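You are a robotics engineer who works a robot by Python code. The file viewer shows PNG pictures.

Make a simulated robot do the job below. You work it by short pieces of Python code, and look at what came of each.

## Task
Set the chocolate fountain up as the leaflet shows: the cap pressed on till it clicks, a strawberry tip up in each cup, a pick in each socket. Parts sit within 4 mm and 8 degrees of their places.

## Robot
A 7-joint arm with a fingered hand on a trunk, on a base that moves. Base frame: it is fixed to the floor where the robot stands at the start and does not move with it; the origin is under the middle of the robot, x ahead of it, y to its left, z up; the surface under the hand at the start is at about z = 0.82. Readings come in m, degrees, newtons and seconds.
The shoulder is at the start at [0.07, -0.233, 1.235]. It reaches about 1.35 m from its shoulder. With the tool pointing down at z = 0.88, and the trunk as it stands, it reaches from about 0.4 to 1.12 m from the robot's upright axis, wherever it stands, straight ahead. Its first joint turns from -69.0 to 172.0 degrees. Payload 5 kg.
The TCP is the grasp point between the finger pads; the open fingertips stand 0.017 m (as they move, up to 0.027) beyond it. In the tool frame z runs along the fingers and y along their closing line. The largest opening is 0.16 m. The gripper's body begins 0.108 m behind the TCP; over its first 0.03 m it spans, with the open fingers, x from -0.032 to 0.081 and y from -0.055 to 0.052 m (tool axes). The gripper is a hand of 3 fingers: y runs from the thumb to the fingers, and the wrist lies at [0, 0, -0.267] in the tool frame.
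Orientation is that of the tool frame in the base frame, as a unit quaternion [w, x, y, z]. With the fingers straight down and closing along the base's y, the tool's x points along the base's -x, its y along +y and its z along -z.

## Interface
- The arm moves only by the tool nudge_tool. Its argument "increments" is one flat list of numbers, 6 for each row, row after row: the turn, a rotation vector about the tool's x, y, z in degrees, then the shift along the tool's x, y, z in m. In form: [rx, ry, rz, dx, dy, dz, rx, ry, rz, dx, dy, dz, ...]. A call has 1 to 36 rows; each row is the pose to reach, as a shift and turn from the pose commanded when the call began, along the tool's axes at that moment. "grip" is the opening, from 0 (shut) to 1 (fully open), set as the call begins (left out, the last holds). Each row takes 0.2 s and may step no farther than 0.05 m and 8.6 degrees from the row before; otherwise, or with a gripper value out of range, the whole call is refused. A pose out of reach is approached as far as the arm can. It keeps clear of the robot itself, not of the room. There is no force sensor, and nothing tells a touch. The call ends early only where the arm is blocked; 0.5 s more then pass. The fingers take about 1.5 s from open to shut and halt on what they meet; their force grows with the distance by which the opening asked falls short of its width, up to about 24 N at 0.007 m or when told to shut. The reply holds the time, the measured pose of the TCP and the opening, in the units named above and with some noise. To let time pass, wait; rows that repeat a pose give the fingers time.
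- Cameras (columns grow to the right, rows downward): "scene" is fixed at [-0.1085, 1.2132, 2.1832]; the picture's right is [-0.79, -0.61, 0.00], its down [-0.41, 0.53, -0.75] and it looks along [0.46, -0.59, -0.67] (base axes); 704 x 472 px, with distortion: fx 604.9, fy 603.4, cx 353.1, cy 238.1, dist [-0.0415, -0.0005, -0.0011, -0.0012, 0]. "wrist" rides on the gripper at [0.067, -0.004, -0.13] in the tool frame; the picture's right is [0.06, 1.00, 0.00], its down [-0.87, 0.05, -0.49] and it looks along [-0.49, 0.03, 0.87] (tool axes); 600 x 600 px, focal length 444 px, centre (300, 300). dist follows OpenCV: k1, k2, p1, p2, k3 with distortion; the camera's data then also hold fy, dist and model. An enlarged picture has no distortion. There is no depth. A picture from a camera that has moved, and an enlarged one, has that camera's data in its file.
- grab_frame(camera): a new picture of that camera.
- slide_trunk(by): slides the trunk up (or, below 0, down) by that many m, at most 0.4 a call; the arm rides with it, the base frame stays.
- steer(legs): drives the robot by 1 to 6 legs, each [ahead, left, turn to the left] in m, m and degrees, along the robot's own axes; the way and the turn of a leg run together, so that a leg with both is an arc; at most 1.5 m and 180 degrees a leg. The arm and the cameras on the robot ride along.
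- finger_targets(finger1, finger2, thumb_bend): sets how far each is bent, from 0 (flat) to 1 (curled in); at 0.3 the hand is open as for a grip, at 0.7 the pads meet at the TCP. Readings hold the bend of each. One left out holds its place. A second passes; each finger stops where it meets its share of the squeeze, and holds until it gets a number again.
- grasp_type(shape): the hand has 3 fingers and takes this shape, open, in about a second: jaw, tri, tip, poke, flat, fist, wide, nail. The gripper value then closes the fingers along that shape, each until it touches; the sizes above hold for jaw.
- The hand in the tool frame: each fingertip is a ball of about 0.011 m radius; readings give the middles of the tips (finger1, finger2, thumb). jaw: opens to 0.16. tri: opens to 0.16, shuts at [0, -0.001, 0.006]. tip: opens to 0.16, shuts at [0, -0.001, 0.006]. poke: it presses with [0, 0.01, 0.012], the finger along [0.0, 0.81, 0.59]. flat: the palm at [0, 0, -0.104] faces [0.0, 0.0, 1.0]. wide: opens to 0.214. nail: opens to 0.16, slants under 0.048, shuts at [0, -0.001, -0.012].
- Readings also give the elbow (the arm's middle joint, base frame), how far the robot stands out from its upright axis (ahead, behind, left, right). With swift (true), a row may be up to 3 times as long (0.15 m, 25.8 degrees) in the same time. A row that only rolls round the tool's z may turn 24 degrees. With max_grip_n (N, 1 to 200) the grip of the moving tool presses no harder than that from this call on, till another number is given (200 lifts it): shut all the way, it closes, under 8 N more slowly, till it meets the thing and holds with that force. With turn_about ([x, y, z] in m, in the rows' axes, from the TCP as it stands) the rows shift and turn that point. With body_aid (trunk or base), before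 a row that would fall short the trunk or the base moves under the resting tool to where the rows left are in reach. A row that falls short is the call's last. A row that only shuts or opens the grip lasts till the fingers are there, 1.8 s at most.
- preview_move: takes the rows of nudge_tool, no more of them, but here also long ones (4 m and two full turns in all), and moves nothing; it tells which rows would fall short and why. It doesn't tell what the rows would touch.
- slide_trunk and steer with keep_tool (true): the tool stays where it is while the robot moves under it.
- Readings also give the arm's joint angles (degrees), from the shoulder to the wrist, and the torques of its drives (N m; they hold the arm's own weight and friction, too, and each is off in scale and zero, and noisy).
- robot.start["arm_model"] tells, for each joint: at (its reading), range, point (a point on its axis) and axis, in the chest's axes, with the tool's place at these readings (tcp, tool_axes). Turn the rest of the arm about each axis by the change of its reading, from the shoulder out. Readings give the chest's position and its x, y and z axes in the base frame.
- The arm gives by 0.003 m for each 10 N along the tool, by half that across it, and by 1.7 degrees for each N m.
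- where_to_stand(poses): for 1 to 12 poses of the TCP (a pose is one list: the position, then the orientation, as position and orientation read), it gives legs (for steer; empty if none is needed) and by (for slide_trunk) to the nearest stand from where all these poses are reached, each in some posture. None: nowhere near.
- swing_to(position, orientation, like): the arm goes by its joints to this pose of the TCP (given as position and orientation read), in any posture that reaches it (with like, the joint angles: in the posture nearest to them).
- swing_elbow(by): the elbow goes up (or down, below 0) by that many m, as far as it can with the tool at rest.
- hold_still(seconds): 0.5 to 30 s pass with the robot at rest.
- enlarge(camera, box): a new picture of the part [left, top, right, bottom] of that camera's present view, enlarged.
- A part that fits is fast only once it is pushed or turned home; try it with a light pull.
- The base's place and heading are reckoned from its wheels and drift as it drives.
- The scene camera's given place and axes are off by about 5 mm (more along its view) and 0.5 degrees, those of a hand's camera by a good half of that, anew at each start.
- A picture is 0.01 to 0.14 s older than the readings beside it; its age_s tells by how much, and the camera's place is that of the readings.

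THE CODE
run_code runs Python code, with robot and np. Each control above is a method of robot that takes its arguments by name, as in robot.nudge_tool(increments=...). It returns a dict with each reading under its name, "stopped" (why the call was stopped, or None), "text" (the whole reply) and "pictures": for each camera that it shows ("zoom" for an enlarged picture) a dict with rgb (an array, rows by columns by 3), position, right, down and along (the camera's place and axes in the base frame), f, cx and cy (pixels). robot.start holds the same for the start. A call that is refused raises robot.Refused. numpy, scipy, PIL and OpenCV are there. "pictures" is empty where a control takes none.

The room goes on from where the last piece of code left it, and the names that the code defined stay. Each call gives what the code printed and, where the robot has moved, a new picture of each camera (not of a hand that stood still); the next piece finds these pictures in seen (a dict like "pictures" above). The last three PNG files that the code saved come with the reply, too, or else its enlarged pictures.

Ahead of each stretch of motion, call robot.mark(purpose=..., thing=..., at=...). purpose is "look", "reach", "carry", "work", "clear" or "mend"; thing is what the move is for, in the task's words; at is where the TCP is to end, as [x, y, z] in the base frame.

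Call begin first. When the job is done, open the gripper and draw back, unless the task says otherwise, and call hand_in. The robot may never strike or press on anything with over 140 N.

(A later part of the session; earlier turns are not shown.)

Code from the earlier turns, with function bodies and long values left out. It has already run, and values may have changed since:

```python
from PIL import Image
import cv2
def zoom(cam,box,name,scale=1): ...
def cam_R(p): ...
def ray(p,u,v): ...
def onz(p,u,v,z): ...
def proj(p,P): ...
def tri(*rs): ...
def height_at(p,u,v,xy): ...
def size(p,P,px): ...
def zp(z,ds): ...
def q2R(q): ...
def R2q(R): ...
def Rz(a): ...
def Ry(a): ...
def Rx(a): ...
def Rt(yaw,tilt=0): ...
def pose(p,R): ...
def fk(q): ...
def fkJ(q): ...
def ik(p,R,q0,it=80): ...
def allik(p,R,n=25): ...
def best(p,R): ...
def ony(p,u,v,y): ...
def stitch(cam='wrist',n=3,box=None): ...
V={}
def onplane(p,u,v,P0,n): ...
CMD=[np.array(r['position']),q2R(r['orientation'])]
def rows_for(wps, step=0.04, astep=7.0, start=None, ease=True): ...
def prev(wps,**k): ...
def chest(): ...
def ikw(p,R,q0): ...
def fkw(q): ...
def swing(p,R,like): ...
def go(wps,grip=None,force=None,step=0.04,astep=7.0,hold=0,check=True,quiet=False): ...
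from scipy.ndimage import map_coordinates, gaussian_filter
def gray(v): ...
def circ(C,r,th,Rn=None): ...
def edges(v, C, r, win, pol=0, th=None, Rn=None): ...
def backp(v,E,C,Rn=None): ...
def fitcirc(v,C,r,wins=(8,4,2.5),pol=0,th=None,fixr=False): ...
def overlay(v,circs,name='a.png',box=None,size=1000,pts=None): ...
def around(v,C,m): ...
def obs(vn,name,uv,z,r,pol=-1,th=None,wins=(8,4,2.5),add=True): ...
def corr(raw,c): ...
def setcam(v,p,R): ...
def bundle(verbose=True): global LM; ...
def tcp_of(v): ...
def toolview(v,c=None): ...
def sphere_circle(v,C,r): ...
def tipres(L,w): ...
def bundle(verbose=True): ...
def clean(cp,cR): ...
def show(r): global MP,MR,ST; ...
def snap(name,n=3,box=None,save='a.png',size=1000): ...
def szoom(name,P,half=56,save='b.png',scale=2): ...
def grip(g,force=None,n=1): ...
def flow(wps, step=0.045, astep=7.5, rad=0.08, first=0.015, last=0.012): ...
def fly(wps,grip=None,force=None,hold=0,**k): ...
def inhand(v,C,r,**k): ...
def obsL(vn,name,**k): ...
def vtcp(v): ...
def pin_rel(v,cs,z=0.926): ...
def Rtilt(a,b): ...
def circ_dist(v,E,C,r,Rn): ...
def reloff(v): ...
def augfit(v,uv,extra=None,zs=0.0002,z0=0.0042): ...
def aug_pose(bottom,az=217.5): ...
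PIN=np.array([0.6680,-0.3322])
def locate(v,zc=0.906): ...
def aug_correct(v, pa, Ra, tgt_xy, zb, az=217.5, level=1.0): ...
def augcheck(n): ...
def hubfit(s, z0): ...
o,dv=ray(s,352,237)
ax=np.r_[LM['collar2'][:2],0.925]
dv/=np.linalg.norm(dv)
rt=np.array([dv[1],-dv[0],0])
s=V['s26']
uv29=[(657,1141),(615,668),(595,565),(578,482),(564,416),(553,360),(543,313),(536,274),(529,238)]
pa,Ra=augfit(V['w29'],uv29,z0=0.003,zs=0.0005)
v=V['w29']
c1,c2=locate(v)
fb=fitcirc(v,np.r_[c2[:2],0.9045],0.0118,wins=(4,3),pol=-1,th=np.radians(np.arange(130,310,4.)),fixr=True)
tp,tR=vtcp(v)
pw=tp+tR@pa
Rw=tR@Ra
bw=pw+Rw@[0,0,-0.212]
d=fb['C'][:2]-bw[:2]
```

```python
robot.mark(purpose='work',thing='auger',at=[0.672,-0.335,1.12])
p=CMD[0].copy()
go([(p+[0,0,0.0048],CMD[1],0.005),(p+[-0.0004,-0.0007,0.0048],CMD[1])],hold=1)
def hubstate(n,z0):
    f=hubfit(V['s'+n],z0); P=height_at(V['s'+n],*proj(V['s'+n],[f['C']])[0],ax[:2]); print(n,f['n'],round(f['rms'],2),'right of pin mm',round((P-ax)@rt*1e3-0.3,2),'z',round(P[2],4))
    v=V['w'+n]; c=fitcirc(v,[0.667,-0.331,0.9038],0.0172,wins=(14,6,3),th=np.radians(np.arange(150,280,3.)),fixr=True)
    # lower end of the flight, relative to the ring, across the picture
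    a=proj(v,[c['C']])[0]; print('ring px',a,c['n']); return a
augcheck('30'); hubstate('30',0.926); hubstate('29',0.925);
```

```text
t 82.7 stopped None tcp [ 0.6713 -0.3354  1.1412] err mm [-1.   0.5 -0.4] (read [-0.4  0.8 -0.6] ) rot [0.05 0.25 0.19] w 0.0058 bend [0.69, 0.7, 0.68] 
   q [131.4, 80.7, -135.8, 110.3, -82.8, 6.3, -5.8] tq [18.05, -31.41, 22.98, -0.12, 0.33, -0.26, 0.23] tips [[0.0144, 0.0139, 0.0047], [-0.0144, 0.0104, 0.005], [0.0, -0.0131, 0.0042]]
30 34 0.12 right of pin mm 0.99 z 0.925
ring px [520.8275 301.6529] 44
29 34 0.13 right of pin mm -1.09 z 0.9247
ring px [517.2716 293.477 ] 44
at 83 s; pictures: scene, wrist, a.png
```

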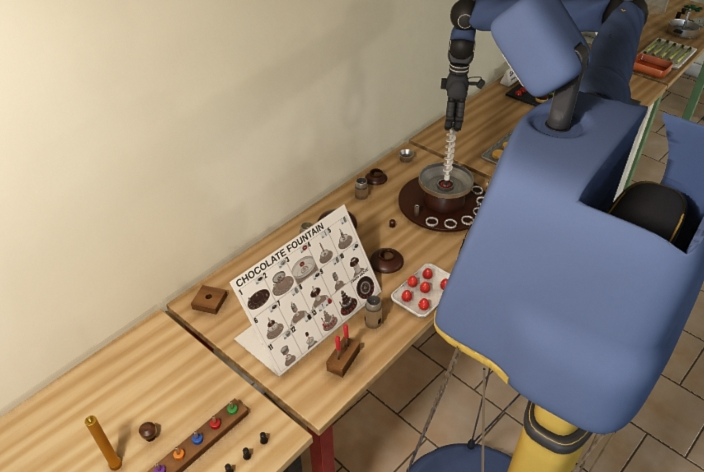

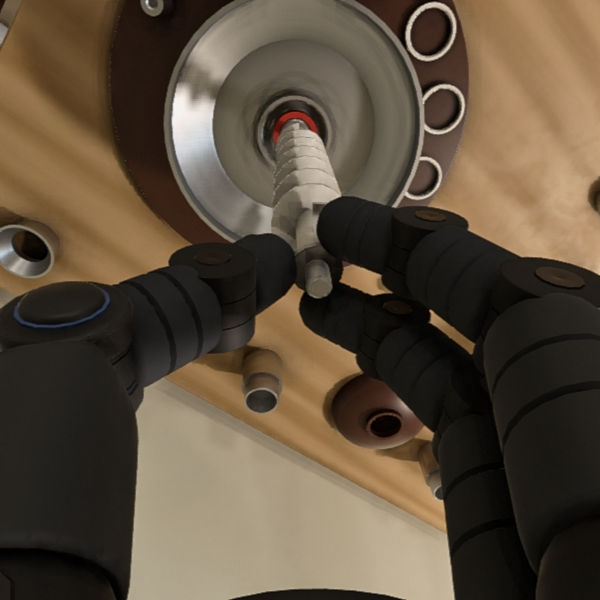

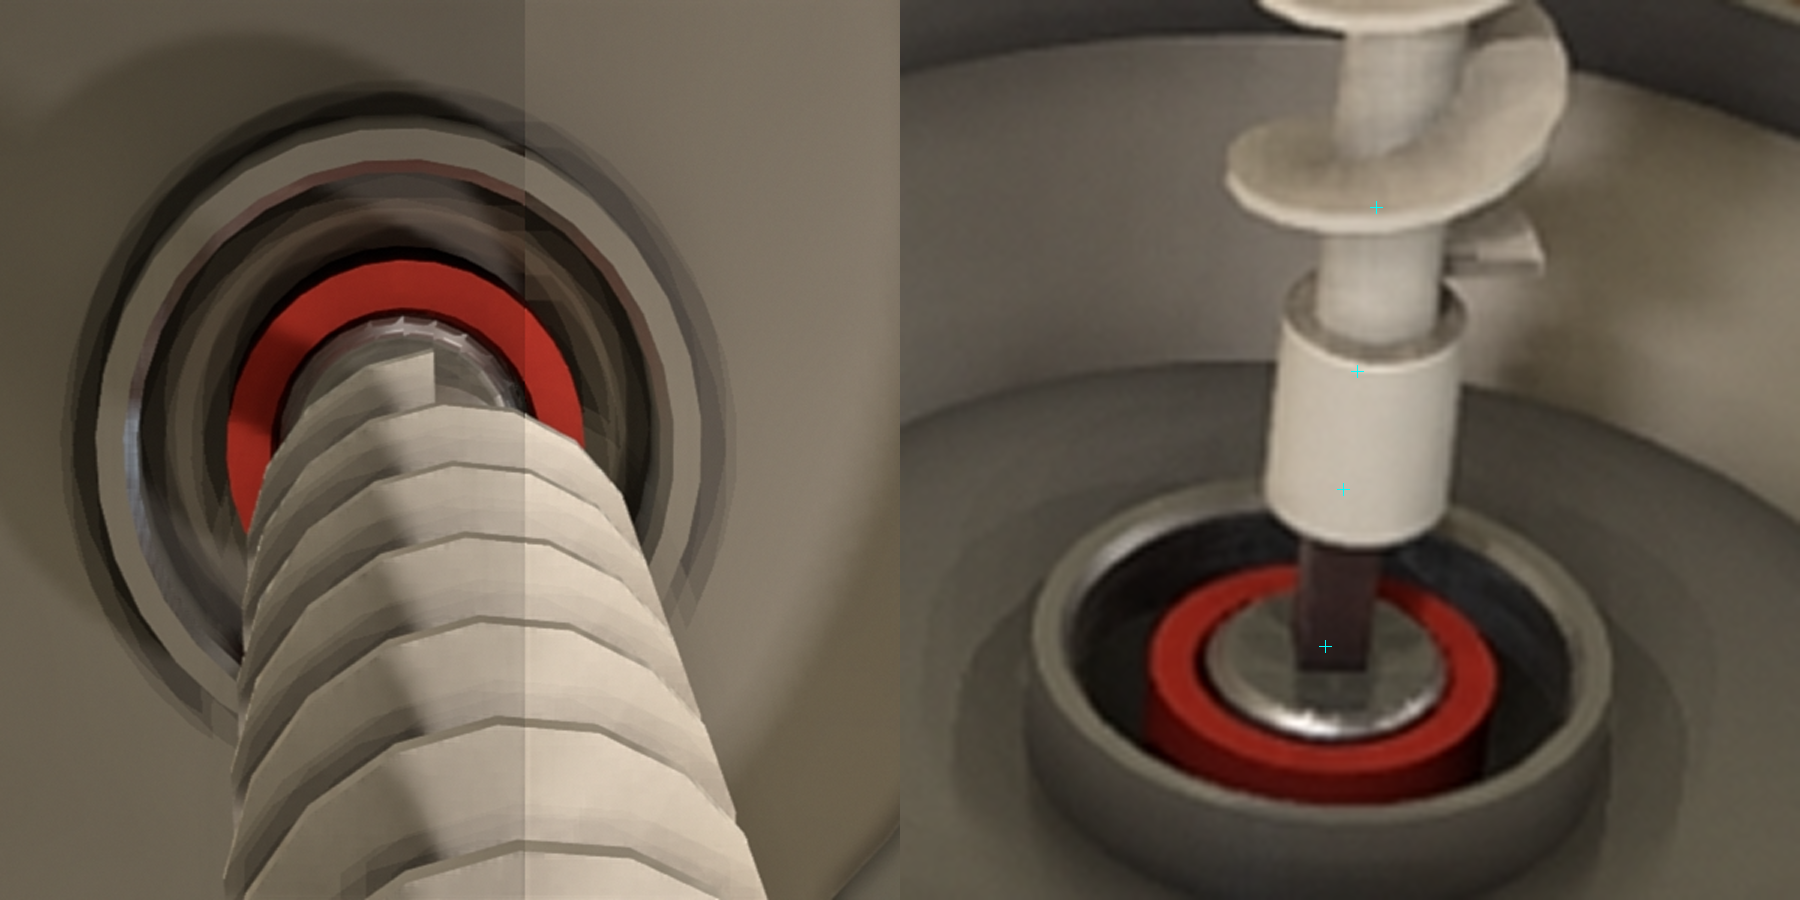

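```python
def trim(right,ty,dz=0):
    dd=np.linalg.solve(np.array([rt[:2],CMD[1][:2,1]]),[right*1e-3,ty*1e-3]); print(dd)
    go([(CMD[0]+np.r_[dd,dz],CMD[1],0.002)],hold=1)
trim(-1.0,-1.4)
augcheck('31'); hubstate('31',0.926);
```

```text
[ 0.0015 -0.0007]
t 83.1 stopped None tcp [ 0.6748 -0.3362  1.1411] err mm [ 1.   0.5 -0.5] (read [-0.1  1.   1.3] ) rot [0.09 0.28 0.14] w 0.0058 bend [0.69, 0.7, 0.68] 
   q [131.2, 80.4, -135.8, 110.0, -82.7, 6.4, -5.9] tq [17.55, -30.81, 22.88, -0.46, 0.33, -0.19, 0.24] tips [[0.0144, 0.0139, 0.0047], [-0.0144, 0.0104, 0.005], [0.0, -0.0131, 0.0042]]
31 34 0.17 right of pin mm -1.19 z 0.9265
ring px [532.6    291.8379] 44
at 83 s; pictures: scene, wrist, a.png
```

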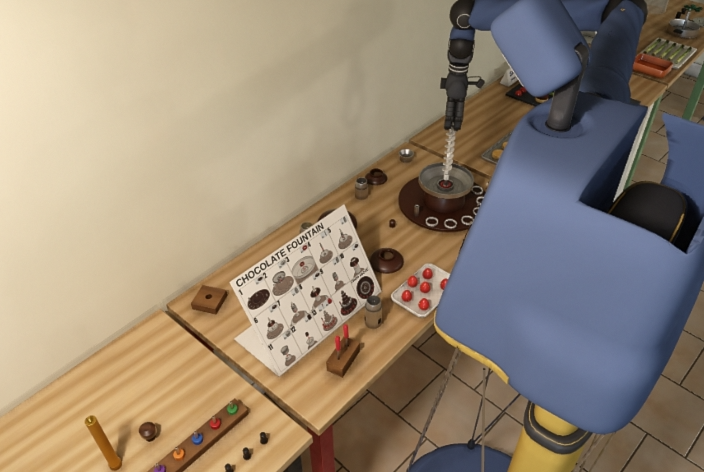

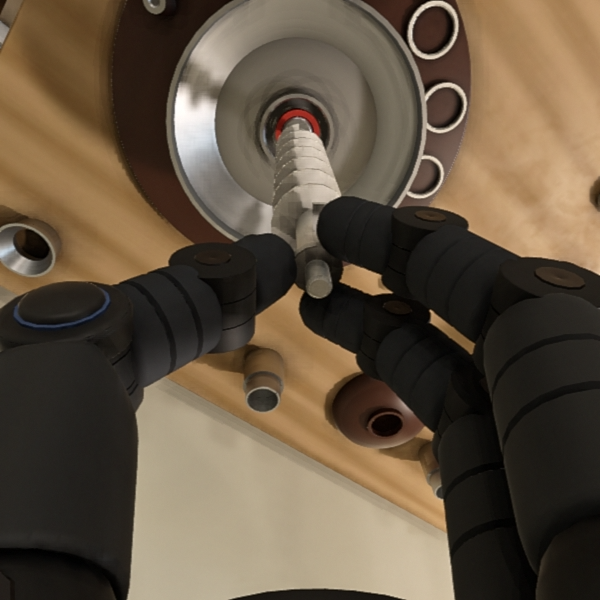

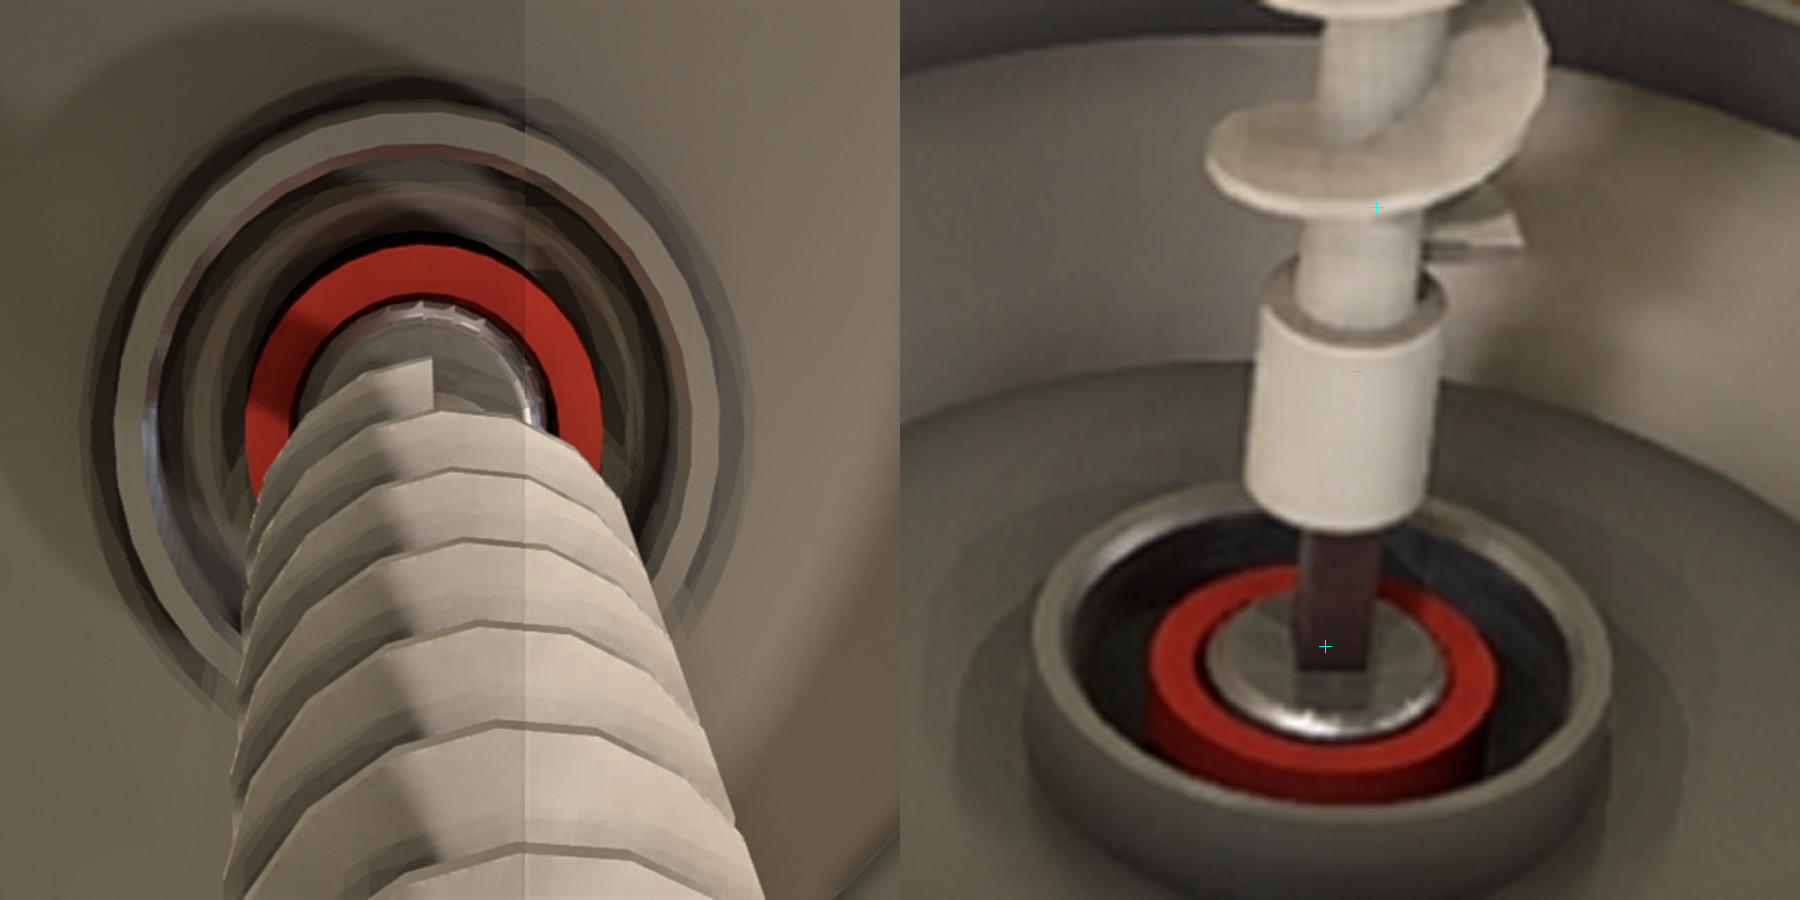

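```python
r=robot.hold_still(seconds=0.8); show(r)
augcheck('32'); hubstate('32',0.926);
```

```text
t 83.9 stopped None tcp [ 0.6746 -0.3361  1.1412] err mm [ 0.8  0.6 -0.5] (read [-0.3  1.   1.3] ) rot [0.09 0.26 0.13] w 0.0058 bend [0.69, 0.7, 0.68] 
   q [131.3, 80.5, -135.8, 110.0, -82.7, 6.4, -5.9] tq [17.84, -30.53, 23.08, -0.27, 0.37, -0.18, 0.17] tips [[0.0144, 0.0139, 0.0047], [-0.0144, 0.0104, 0.005], [0.0, -0.0131, 0.0042]]
32 34 0.16 right of pin mm -0.63 z 0.9264
ring px [531.8764 291.5393] 44
at 84 s; pictures: scene, wrist, a.png
```

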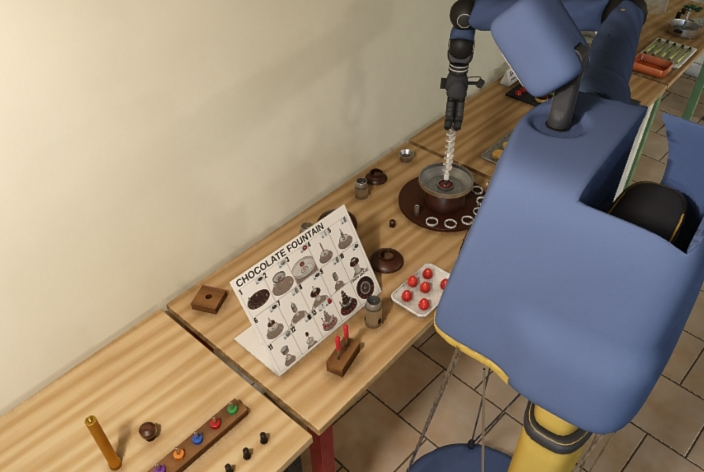

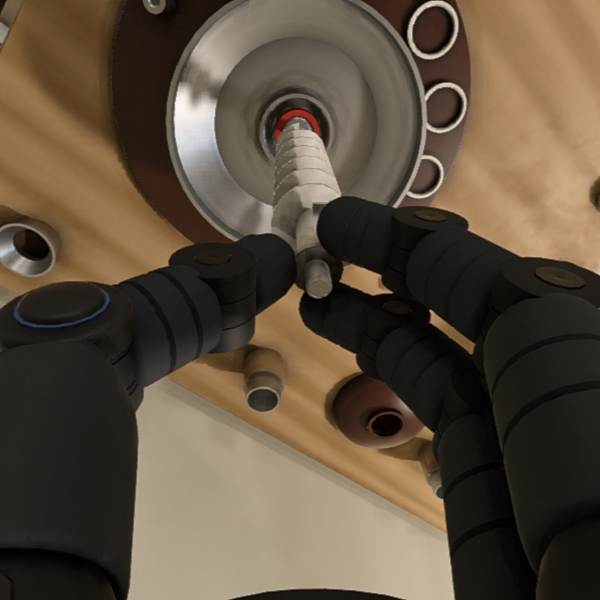

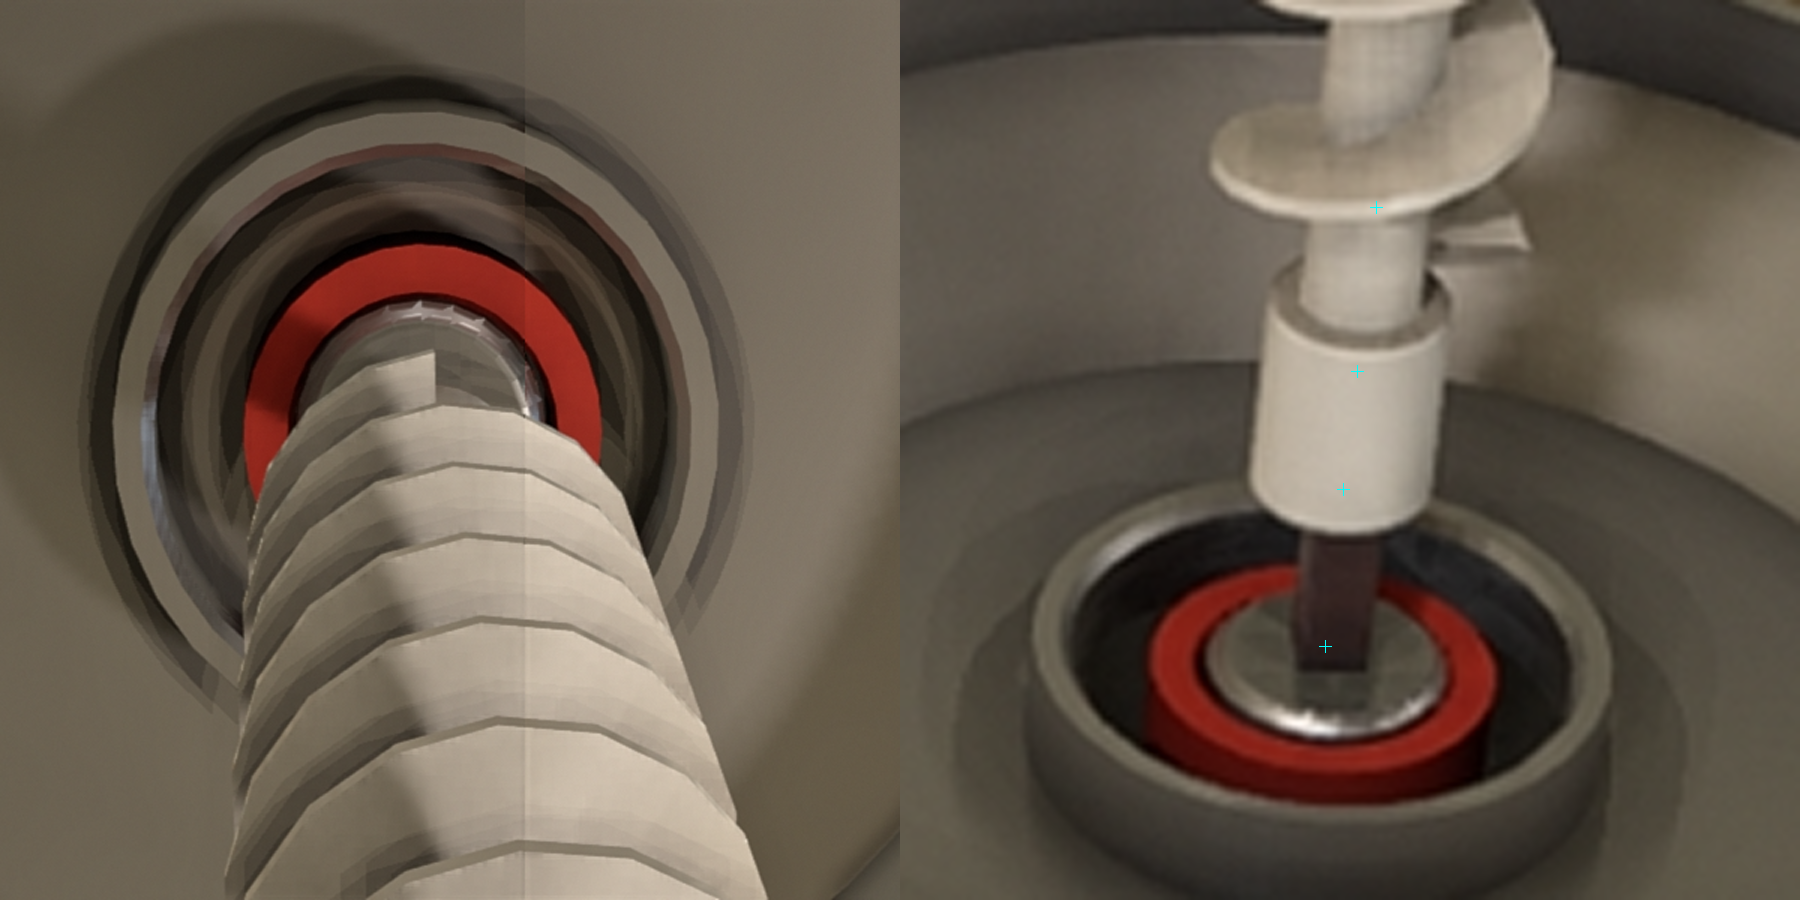

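```python
dd=np.linalg.solve(np.array([rt[:2],CMD[1][:2,1]]),[0.0006,0]); p=CMD[0]+np.r_[dd,0]
go([(p,CMD[1],0.0004),(p+[0,0,-0.0048],CMD[1],0.0008)],hold=1)
augcheck('33'); hubstate('33',0.923);
```

```text
t 85.9 stopped None tcp [ 0.6726 -0.3369  1.1393] err mm [-0.6  0.   2.5] (read [1.3 0.2 3. ] ) rot [0.03 0.28 0.21] w 0.0057 bend [0.69, 0.7, 0.68] 
   q [130.9, 80.6, -135.7, 109.8, -82.5, 6.3, -6.2] tq [13.87, -27.87, 19.29, -0.19, 0.33, -0.2, 0.16] tips [[0.0144, 0.0139, 0.0047], [-0.0144, 0.0104, 0.005], [0.0, -0.0131, 0.0042]]
33 34 0.17 right of pin mm 0.13 z 0.9251
ring px [535.1775 300.7729] 44
at 86 s; pictures: scene, wrist, a.png
```

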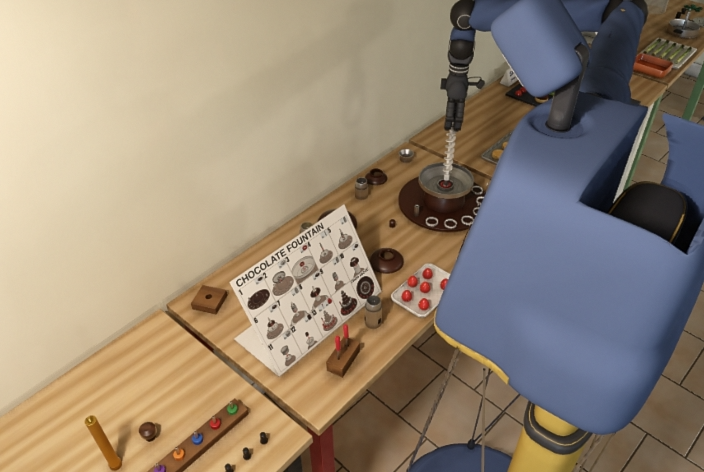

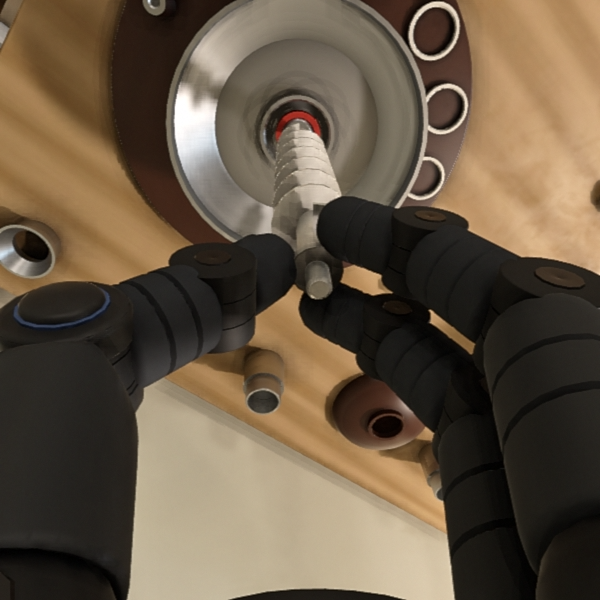

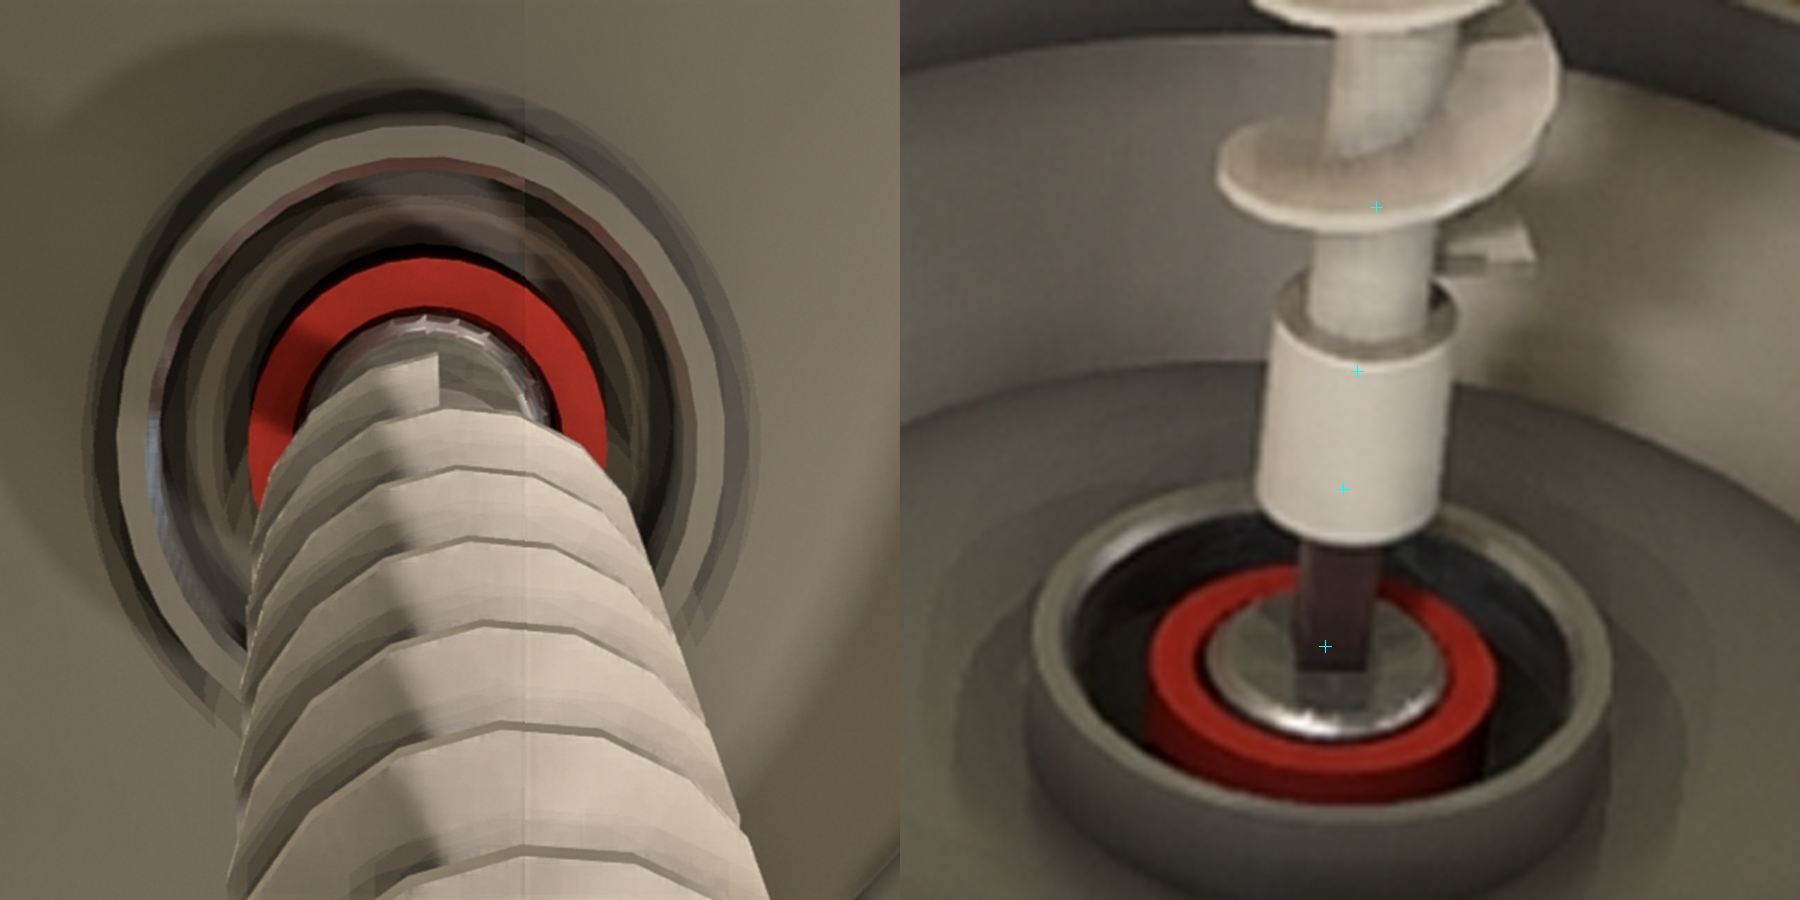

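```python
def spin(ang,dz=0,stepdeg=3.0,pt=None):
    pt=pa if pt is None else pt
    c=CMD[0]+CMD[1]@pt; n=int(np.ceil(abs(ang)/stepdeg)); w=[]
    for k in range(1,n+1):
        Rk=Rz(ang*k/n)@CMD[1]; w.append((c-Rk@pt+[0,0,dz*min(1,k/2)],Rk,1.0))
    return w
go([(CMD[0]+[0,0,0.0018],CMD[1])]+[(p_+[0,0,0.0018],R_,s_) for p_,R_,s_ in spin(-46.7)],hold=1)
def augcheck(n):
    v=snap('w'+n,n=2,box=[200,80,420,300],save=None); s=szoom('s'+n,np.r_[PIN,0.96],half=56,save=None)
    a=overlay(v,[],None,size=900)
    b=overlay(s,[],None,box=around(s,np.r_[PIN,0.93],0.045),size=900,pts=[np.r_[LM['collar2'][:2],z] for z in (0.906,0.9255,0.94,0.96)])
    Image.fromarray(np.hstack([a,cv2.resize(b,(900,900))])).save('a.png')
augcheck('34'); hubstate('34',0.924);
```

```text
t 89.7 stopped None tcp [ 0.6701 -0.3378  1.1373] err mm [ 0.3  0.4 -1.3] (read [-0.   1.1 -0.6] ) rot [-0.06  0.18  0.17] w 0.0051 bend [0.69, 0.7, 0.68] 
   q [127.7, 83.1, -130.7, 111.6, -83.3, 3.4, 40.8] tq [16.02, -28.06, 23.26, 0.12, 0.46, -0.25, 0.08] tips [[0.0144, 0.0139, 0.0047], [-0.0144, 0.0104, 0.005], [-0.0001, -0.0138, 0.0037]]
34 34 0.16 right of pin mm 0.06 z 0.9225
ring px [532.9661 286.8852] 43
at 90 s; pictures: scene, wrist, a.png
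```

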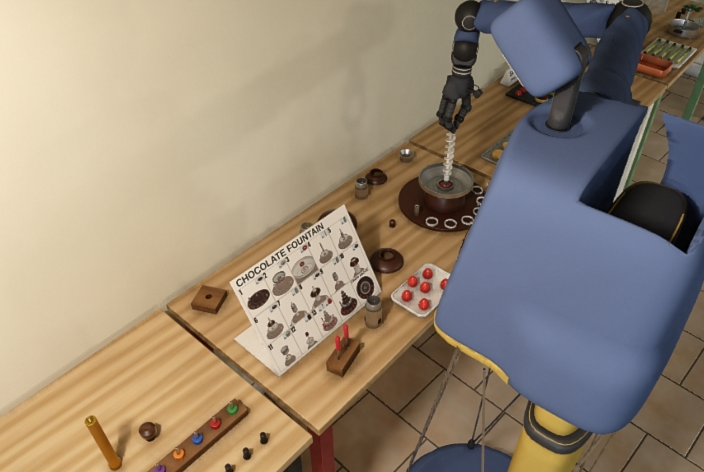

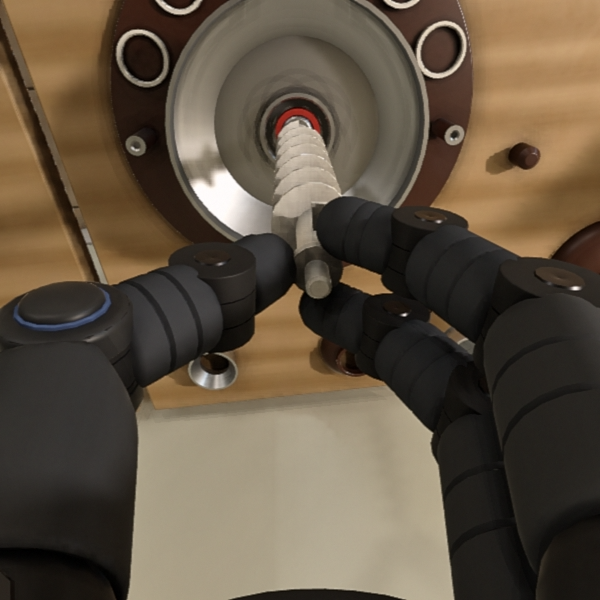

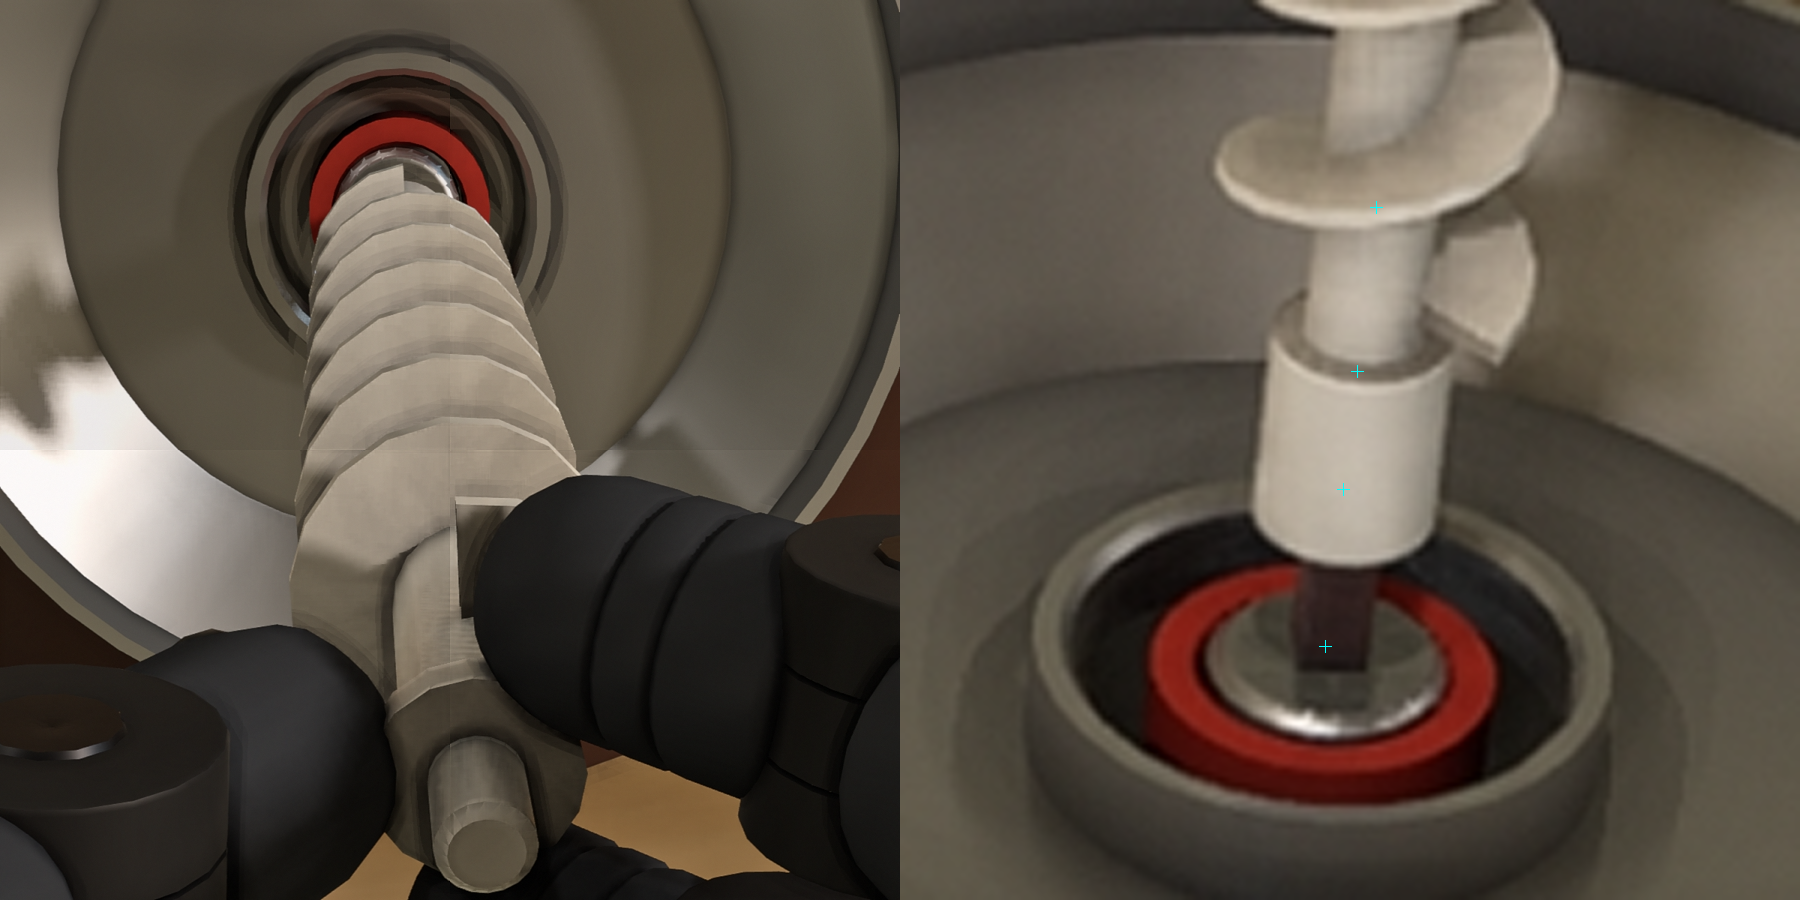

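```python
v=V['w34']; c=fitcirc(v,[0.667,-0.331,0.9038],0.0172,wins=(14,6,3),th=np.radians(np.arange(100,240,3.)),fixr=True)
tp,tR=vtcp(v); top=tp+tR@[0.0005,0.0045,0.003]; d=c['C'][:2]-top[:2]; print(c['C'],top,d)
p=CMD[0]+np.r_[d*0.8,0]
go([(p+[0,0,-0.004],CMD[1],0.002),(p+[0,0,-0.0175],CMD[1],0.003)],hold=1)
augcheck('35'); hubstate('35',0.905);
```

```text
[ 0.6676 -0.3317  0.9038] [ 0.6707 -0.3332  1.1345] [-0.0031  0.0015]
t 91.7 stopped None tcp [ 0.6682 -0.336   1.1202] err mm [ 0.9  0.9 -0.9] (read [-0.4 -0.4 -0.3] ) rot [-0.01  0.07  0.22] w 0.0053 bend [0.69, 0.7, 0.68] 
   q [126.0, 83.2, -131.0, 111.7, -81.5, 2.5, 40.8] tq [16.66, -26.64, 22.95, 0.44, 0.48, -0.14, 0.13] tips [[0.0144, 0.0139, 0.0047], [-0.0144, 0.0104, 0.005], [-0.0001, -0.0138, 0.0037]]
35 34 0.32 right of pin mm 0.6 z 0.9055
ring px [531.8644 327.8273] 40
at 92 s; pictures: scene, wrist, a.png
```

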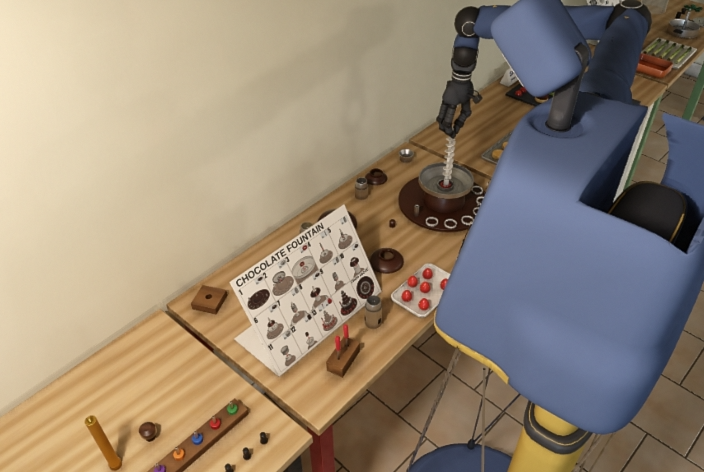

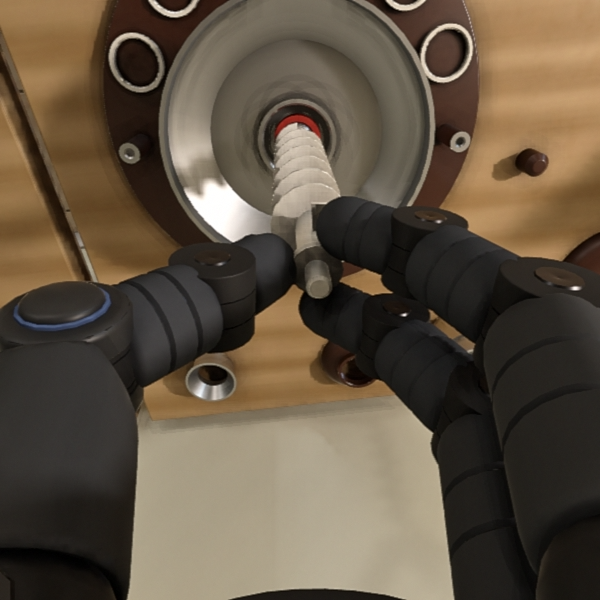

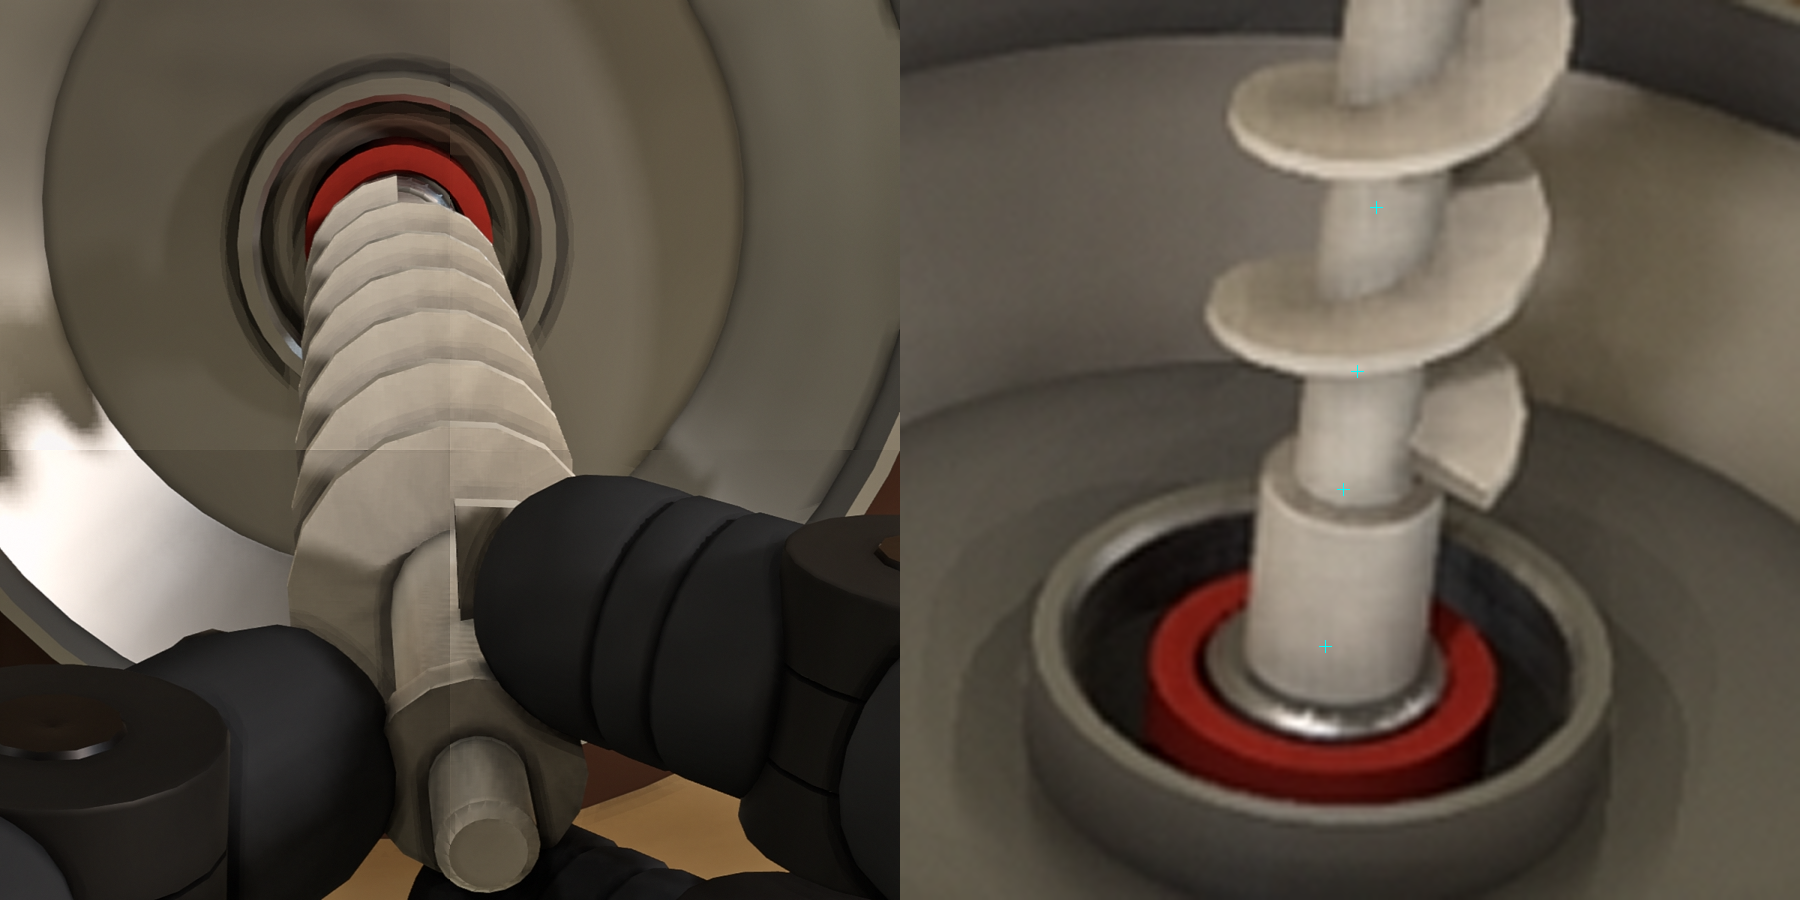

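```python
go([(CMD[0]+[0.0005,0,-0.0025],CMD[1],0.0015)])
robot.mark(purpose='clear',thing='auger',at=[0.667,-0.337,1.19])
go([(CMD[0]+[0,0,0.0012],CMD[1])],grip=0.25,hold=4)
go([(CMD[0]+[0,0,0.06],CMD[1],0.03)],grip=0.5)
v=snap('w36',n=2,box=[170,60,450,340],save='a.png',size=900); s=szoom('s36',np.r_[PIN,1.01],half=75)
```

```text
t 92.2 stopped None tcp [ 0.6682 -0.3357  1.1199] err mm [0.4 1.3 1.2] (read [-1.  -0.   1.9] ) rot [-0.01  0.02  0.22] w 0.0054 bend [0.69, 0.7, 0.68] 
   q [125.9, 83.2, -131.0, 111.7, -81.4, 2.4, 40.8] tq [13.89, -26.77, 21.0, 0.04, 0.54, -0.31, 0.15] tips [[0.0144, 0.0139, 0.0047], [-0.0144, 0.0104, 0.005], [0.0, -0.0125, 0.0037]]
t 93.4 stopped None tcp [ 0.6668 -0.336   1.1187] err mm [-1.   1.  -1.1] (read [ 0.2  0.8 -1. ] ) rot [0.07 0.12 0.21] w 0.0417 bend [0.6, 0.6, 0.6] 
   q [125.8, 83.2, -131.1, 111.7, -81.3, 2.4, 40.8] tq [16.35, -26.95, 22.6, 0.09, 0.58, -0.16, 0.18] tips [[0.0141, 0.0312, 0.0058], [-0.0147, 0.0311, 0.0065], [-0.0003, -0.0317, 0.0047]]
t 94.7 stopped None tcp [ 0.6674 -0.3361  1.1791] err mm [-0.3  0.9 -0.8] (read [0.7 1.1 0.1] ) rot [-0.08 -0.04  0.11] w 0.0787 bend [0.5, 0.5, 0.5] 
   q [146.4, 81.0, -146.9, 112.7, -84.0, 7.2, 41.7] tq [15.28, -38.84, 22.57, -1.19, 0.6, -0.2, 0.15] tips [[0.0153, 0.0495, 0.0057], [-0.0147, 0.05, 0.0056], [0.0002, -0.0525, 0.0055]]
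at 95 s; pictures: scene, wrist, a.png, b.png
```

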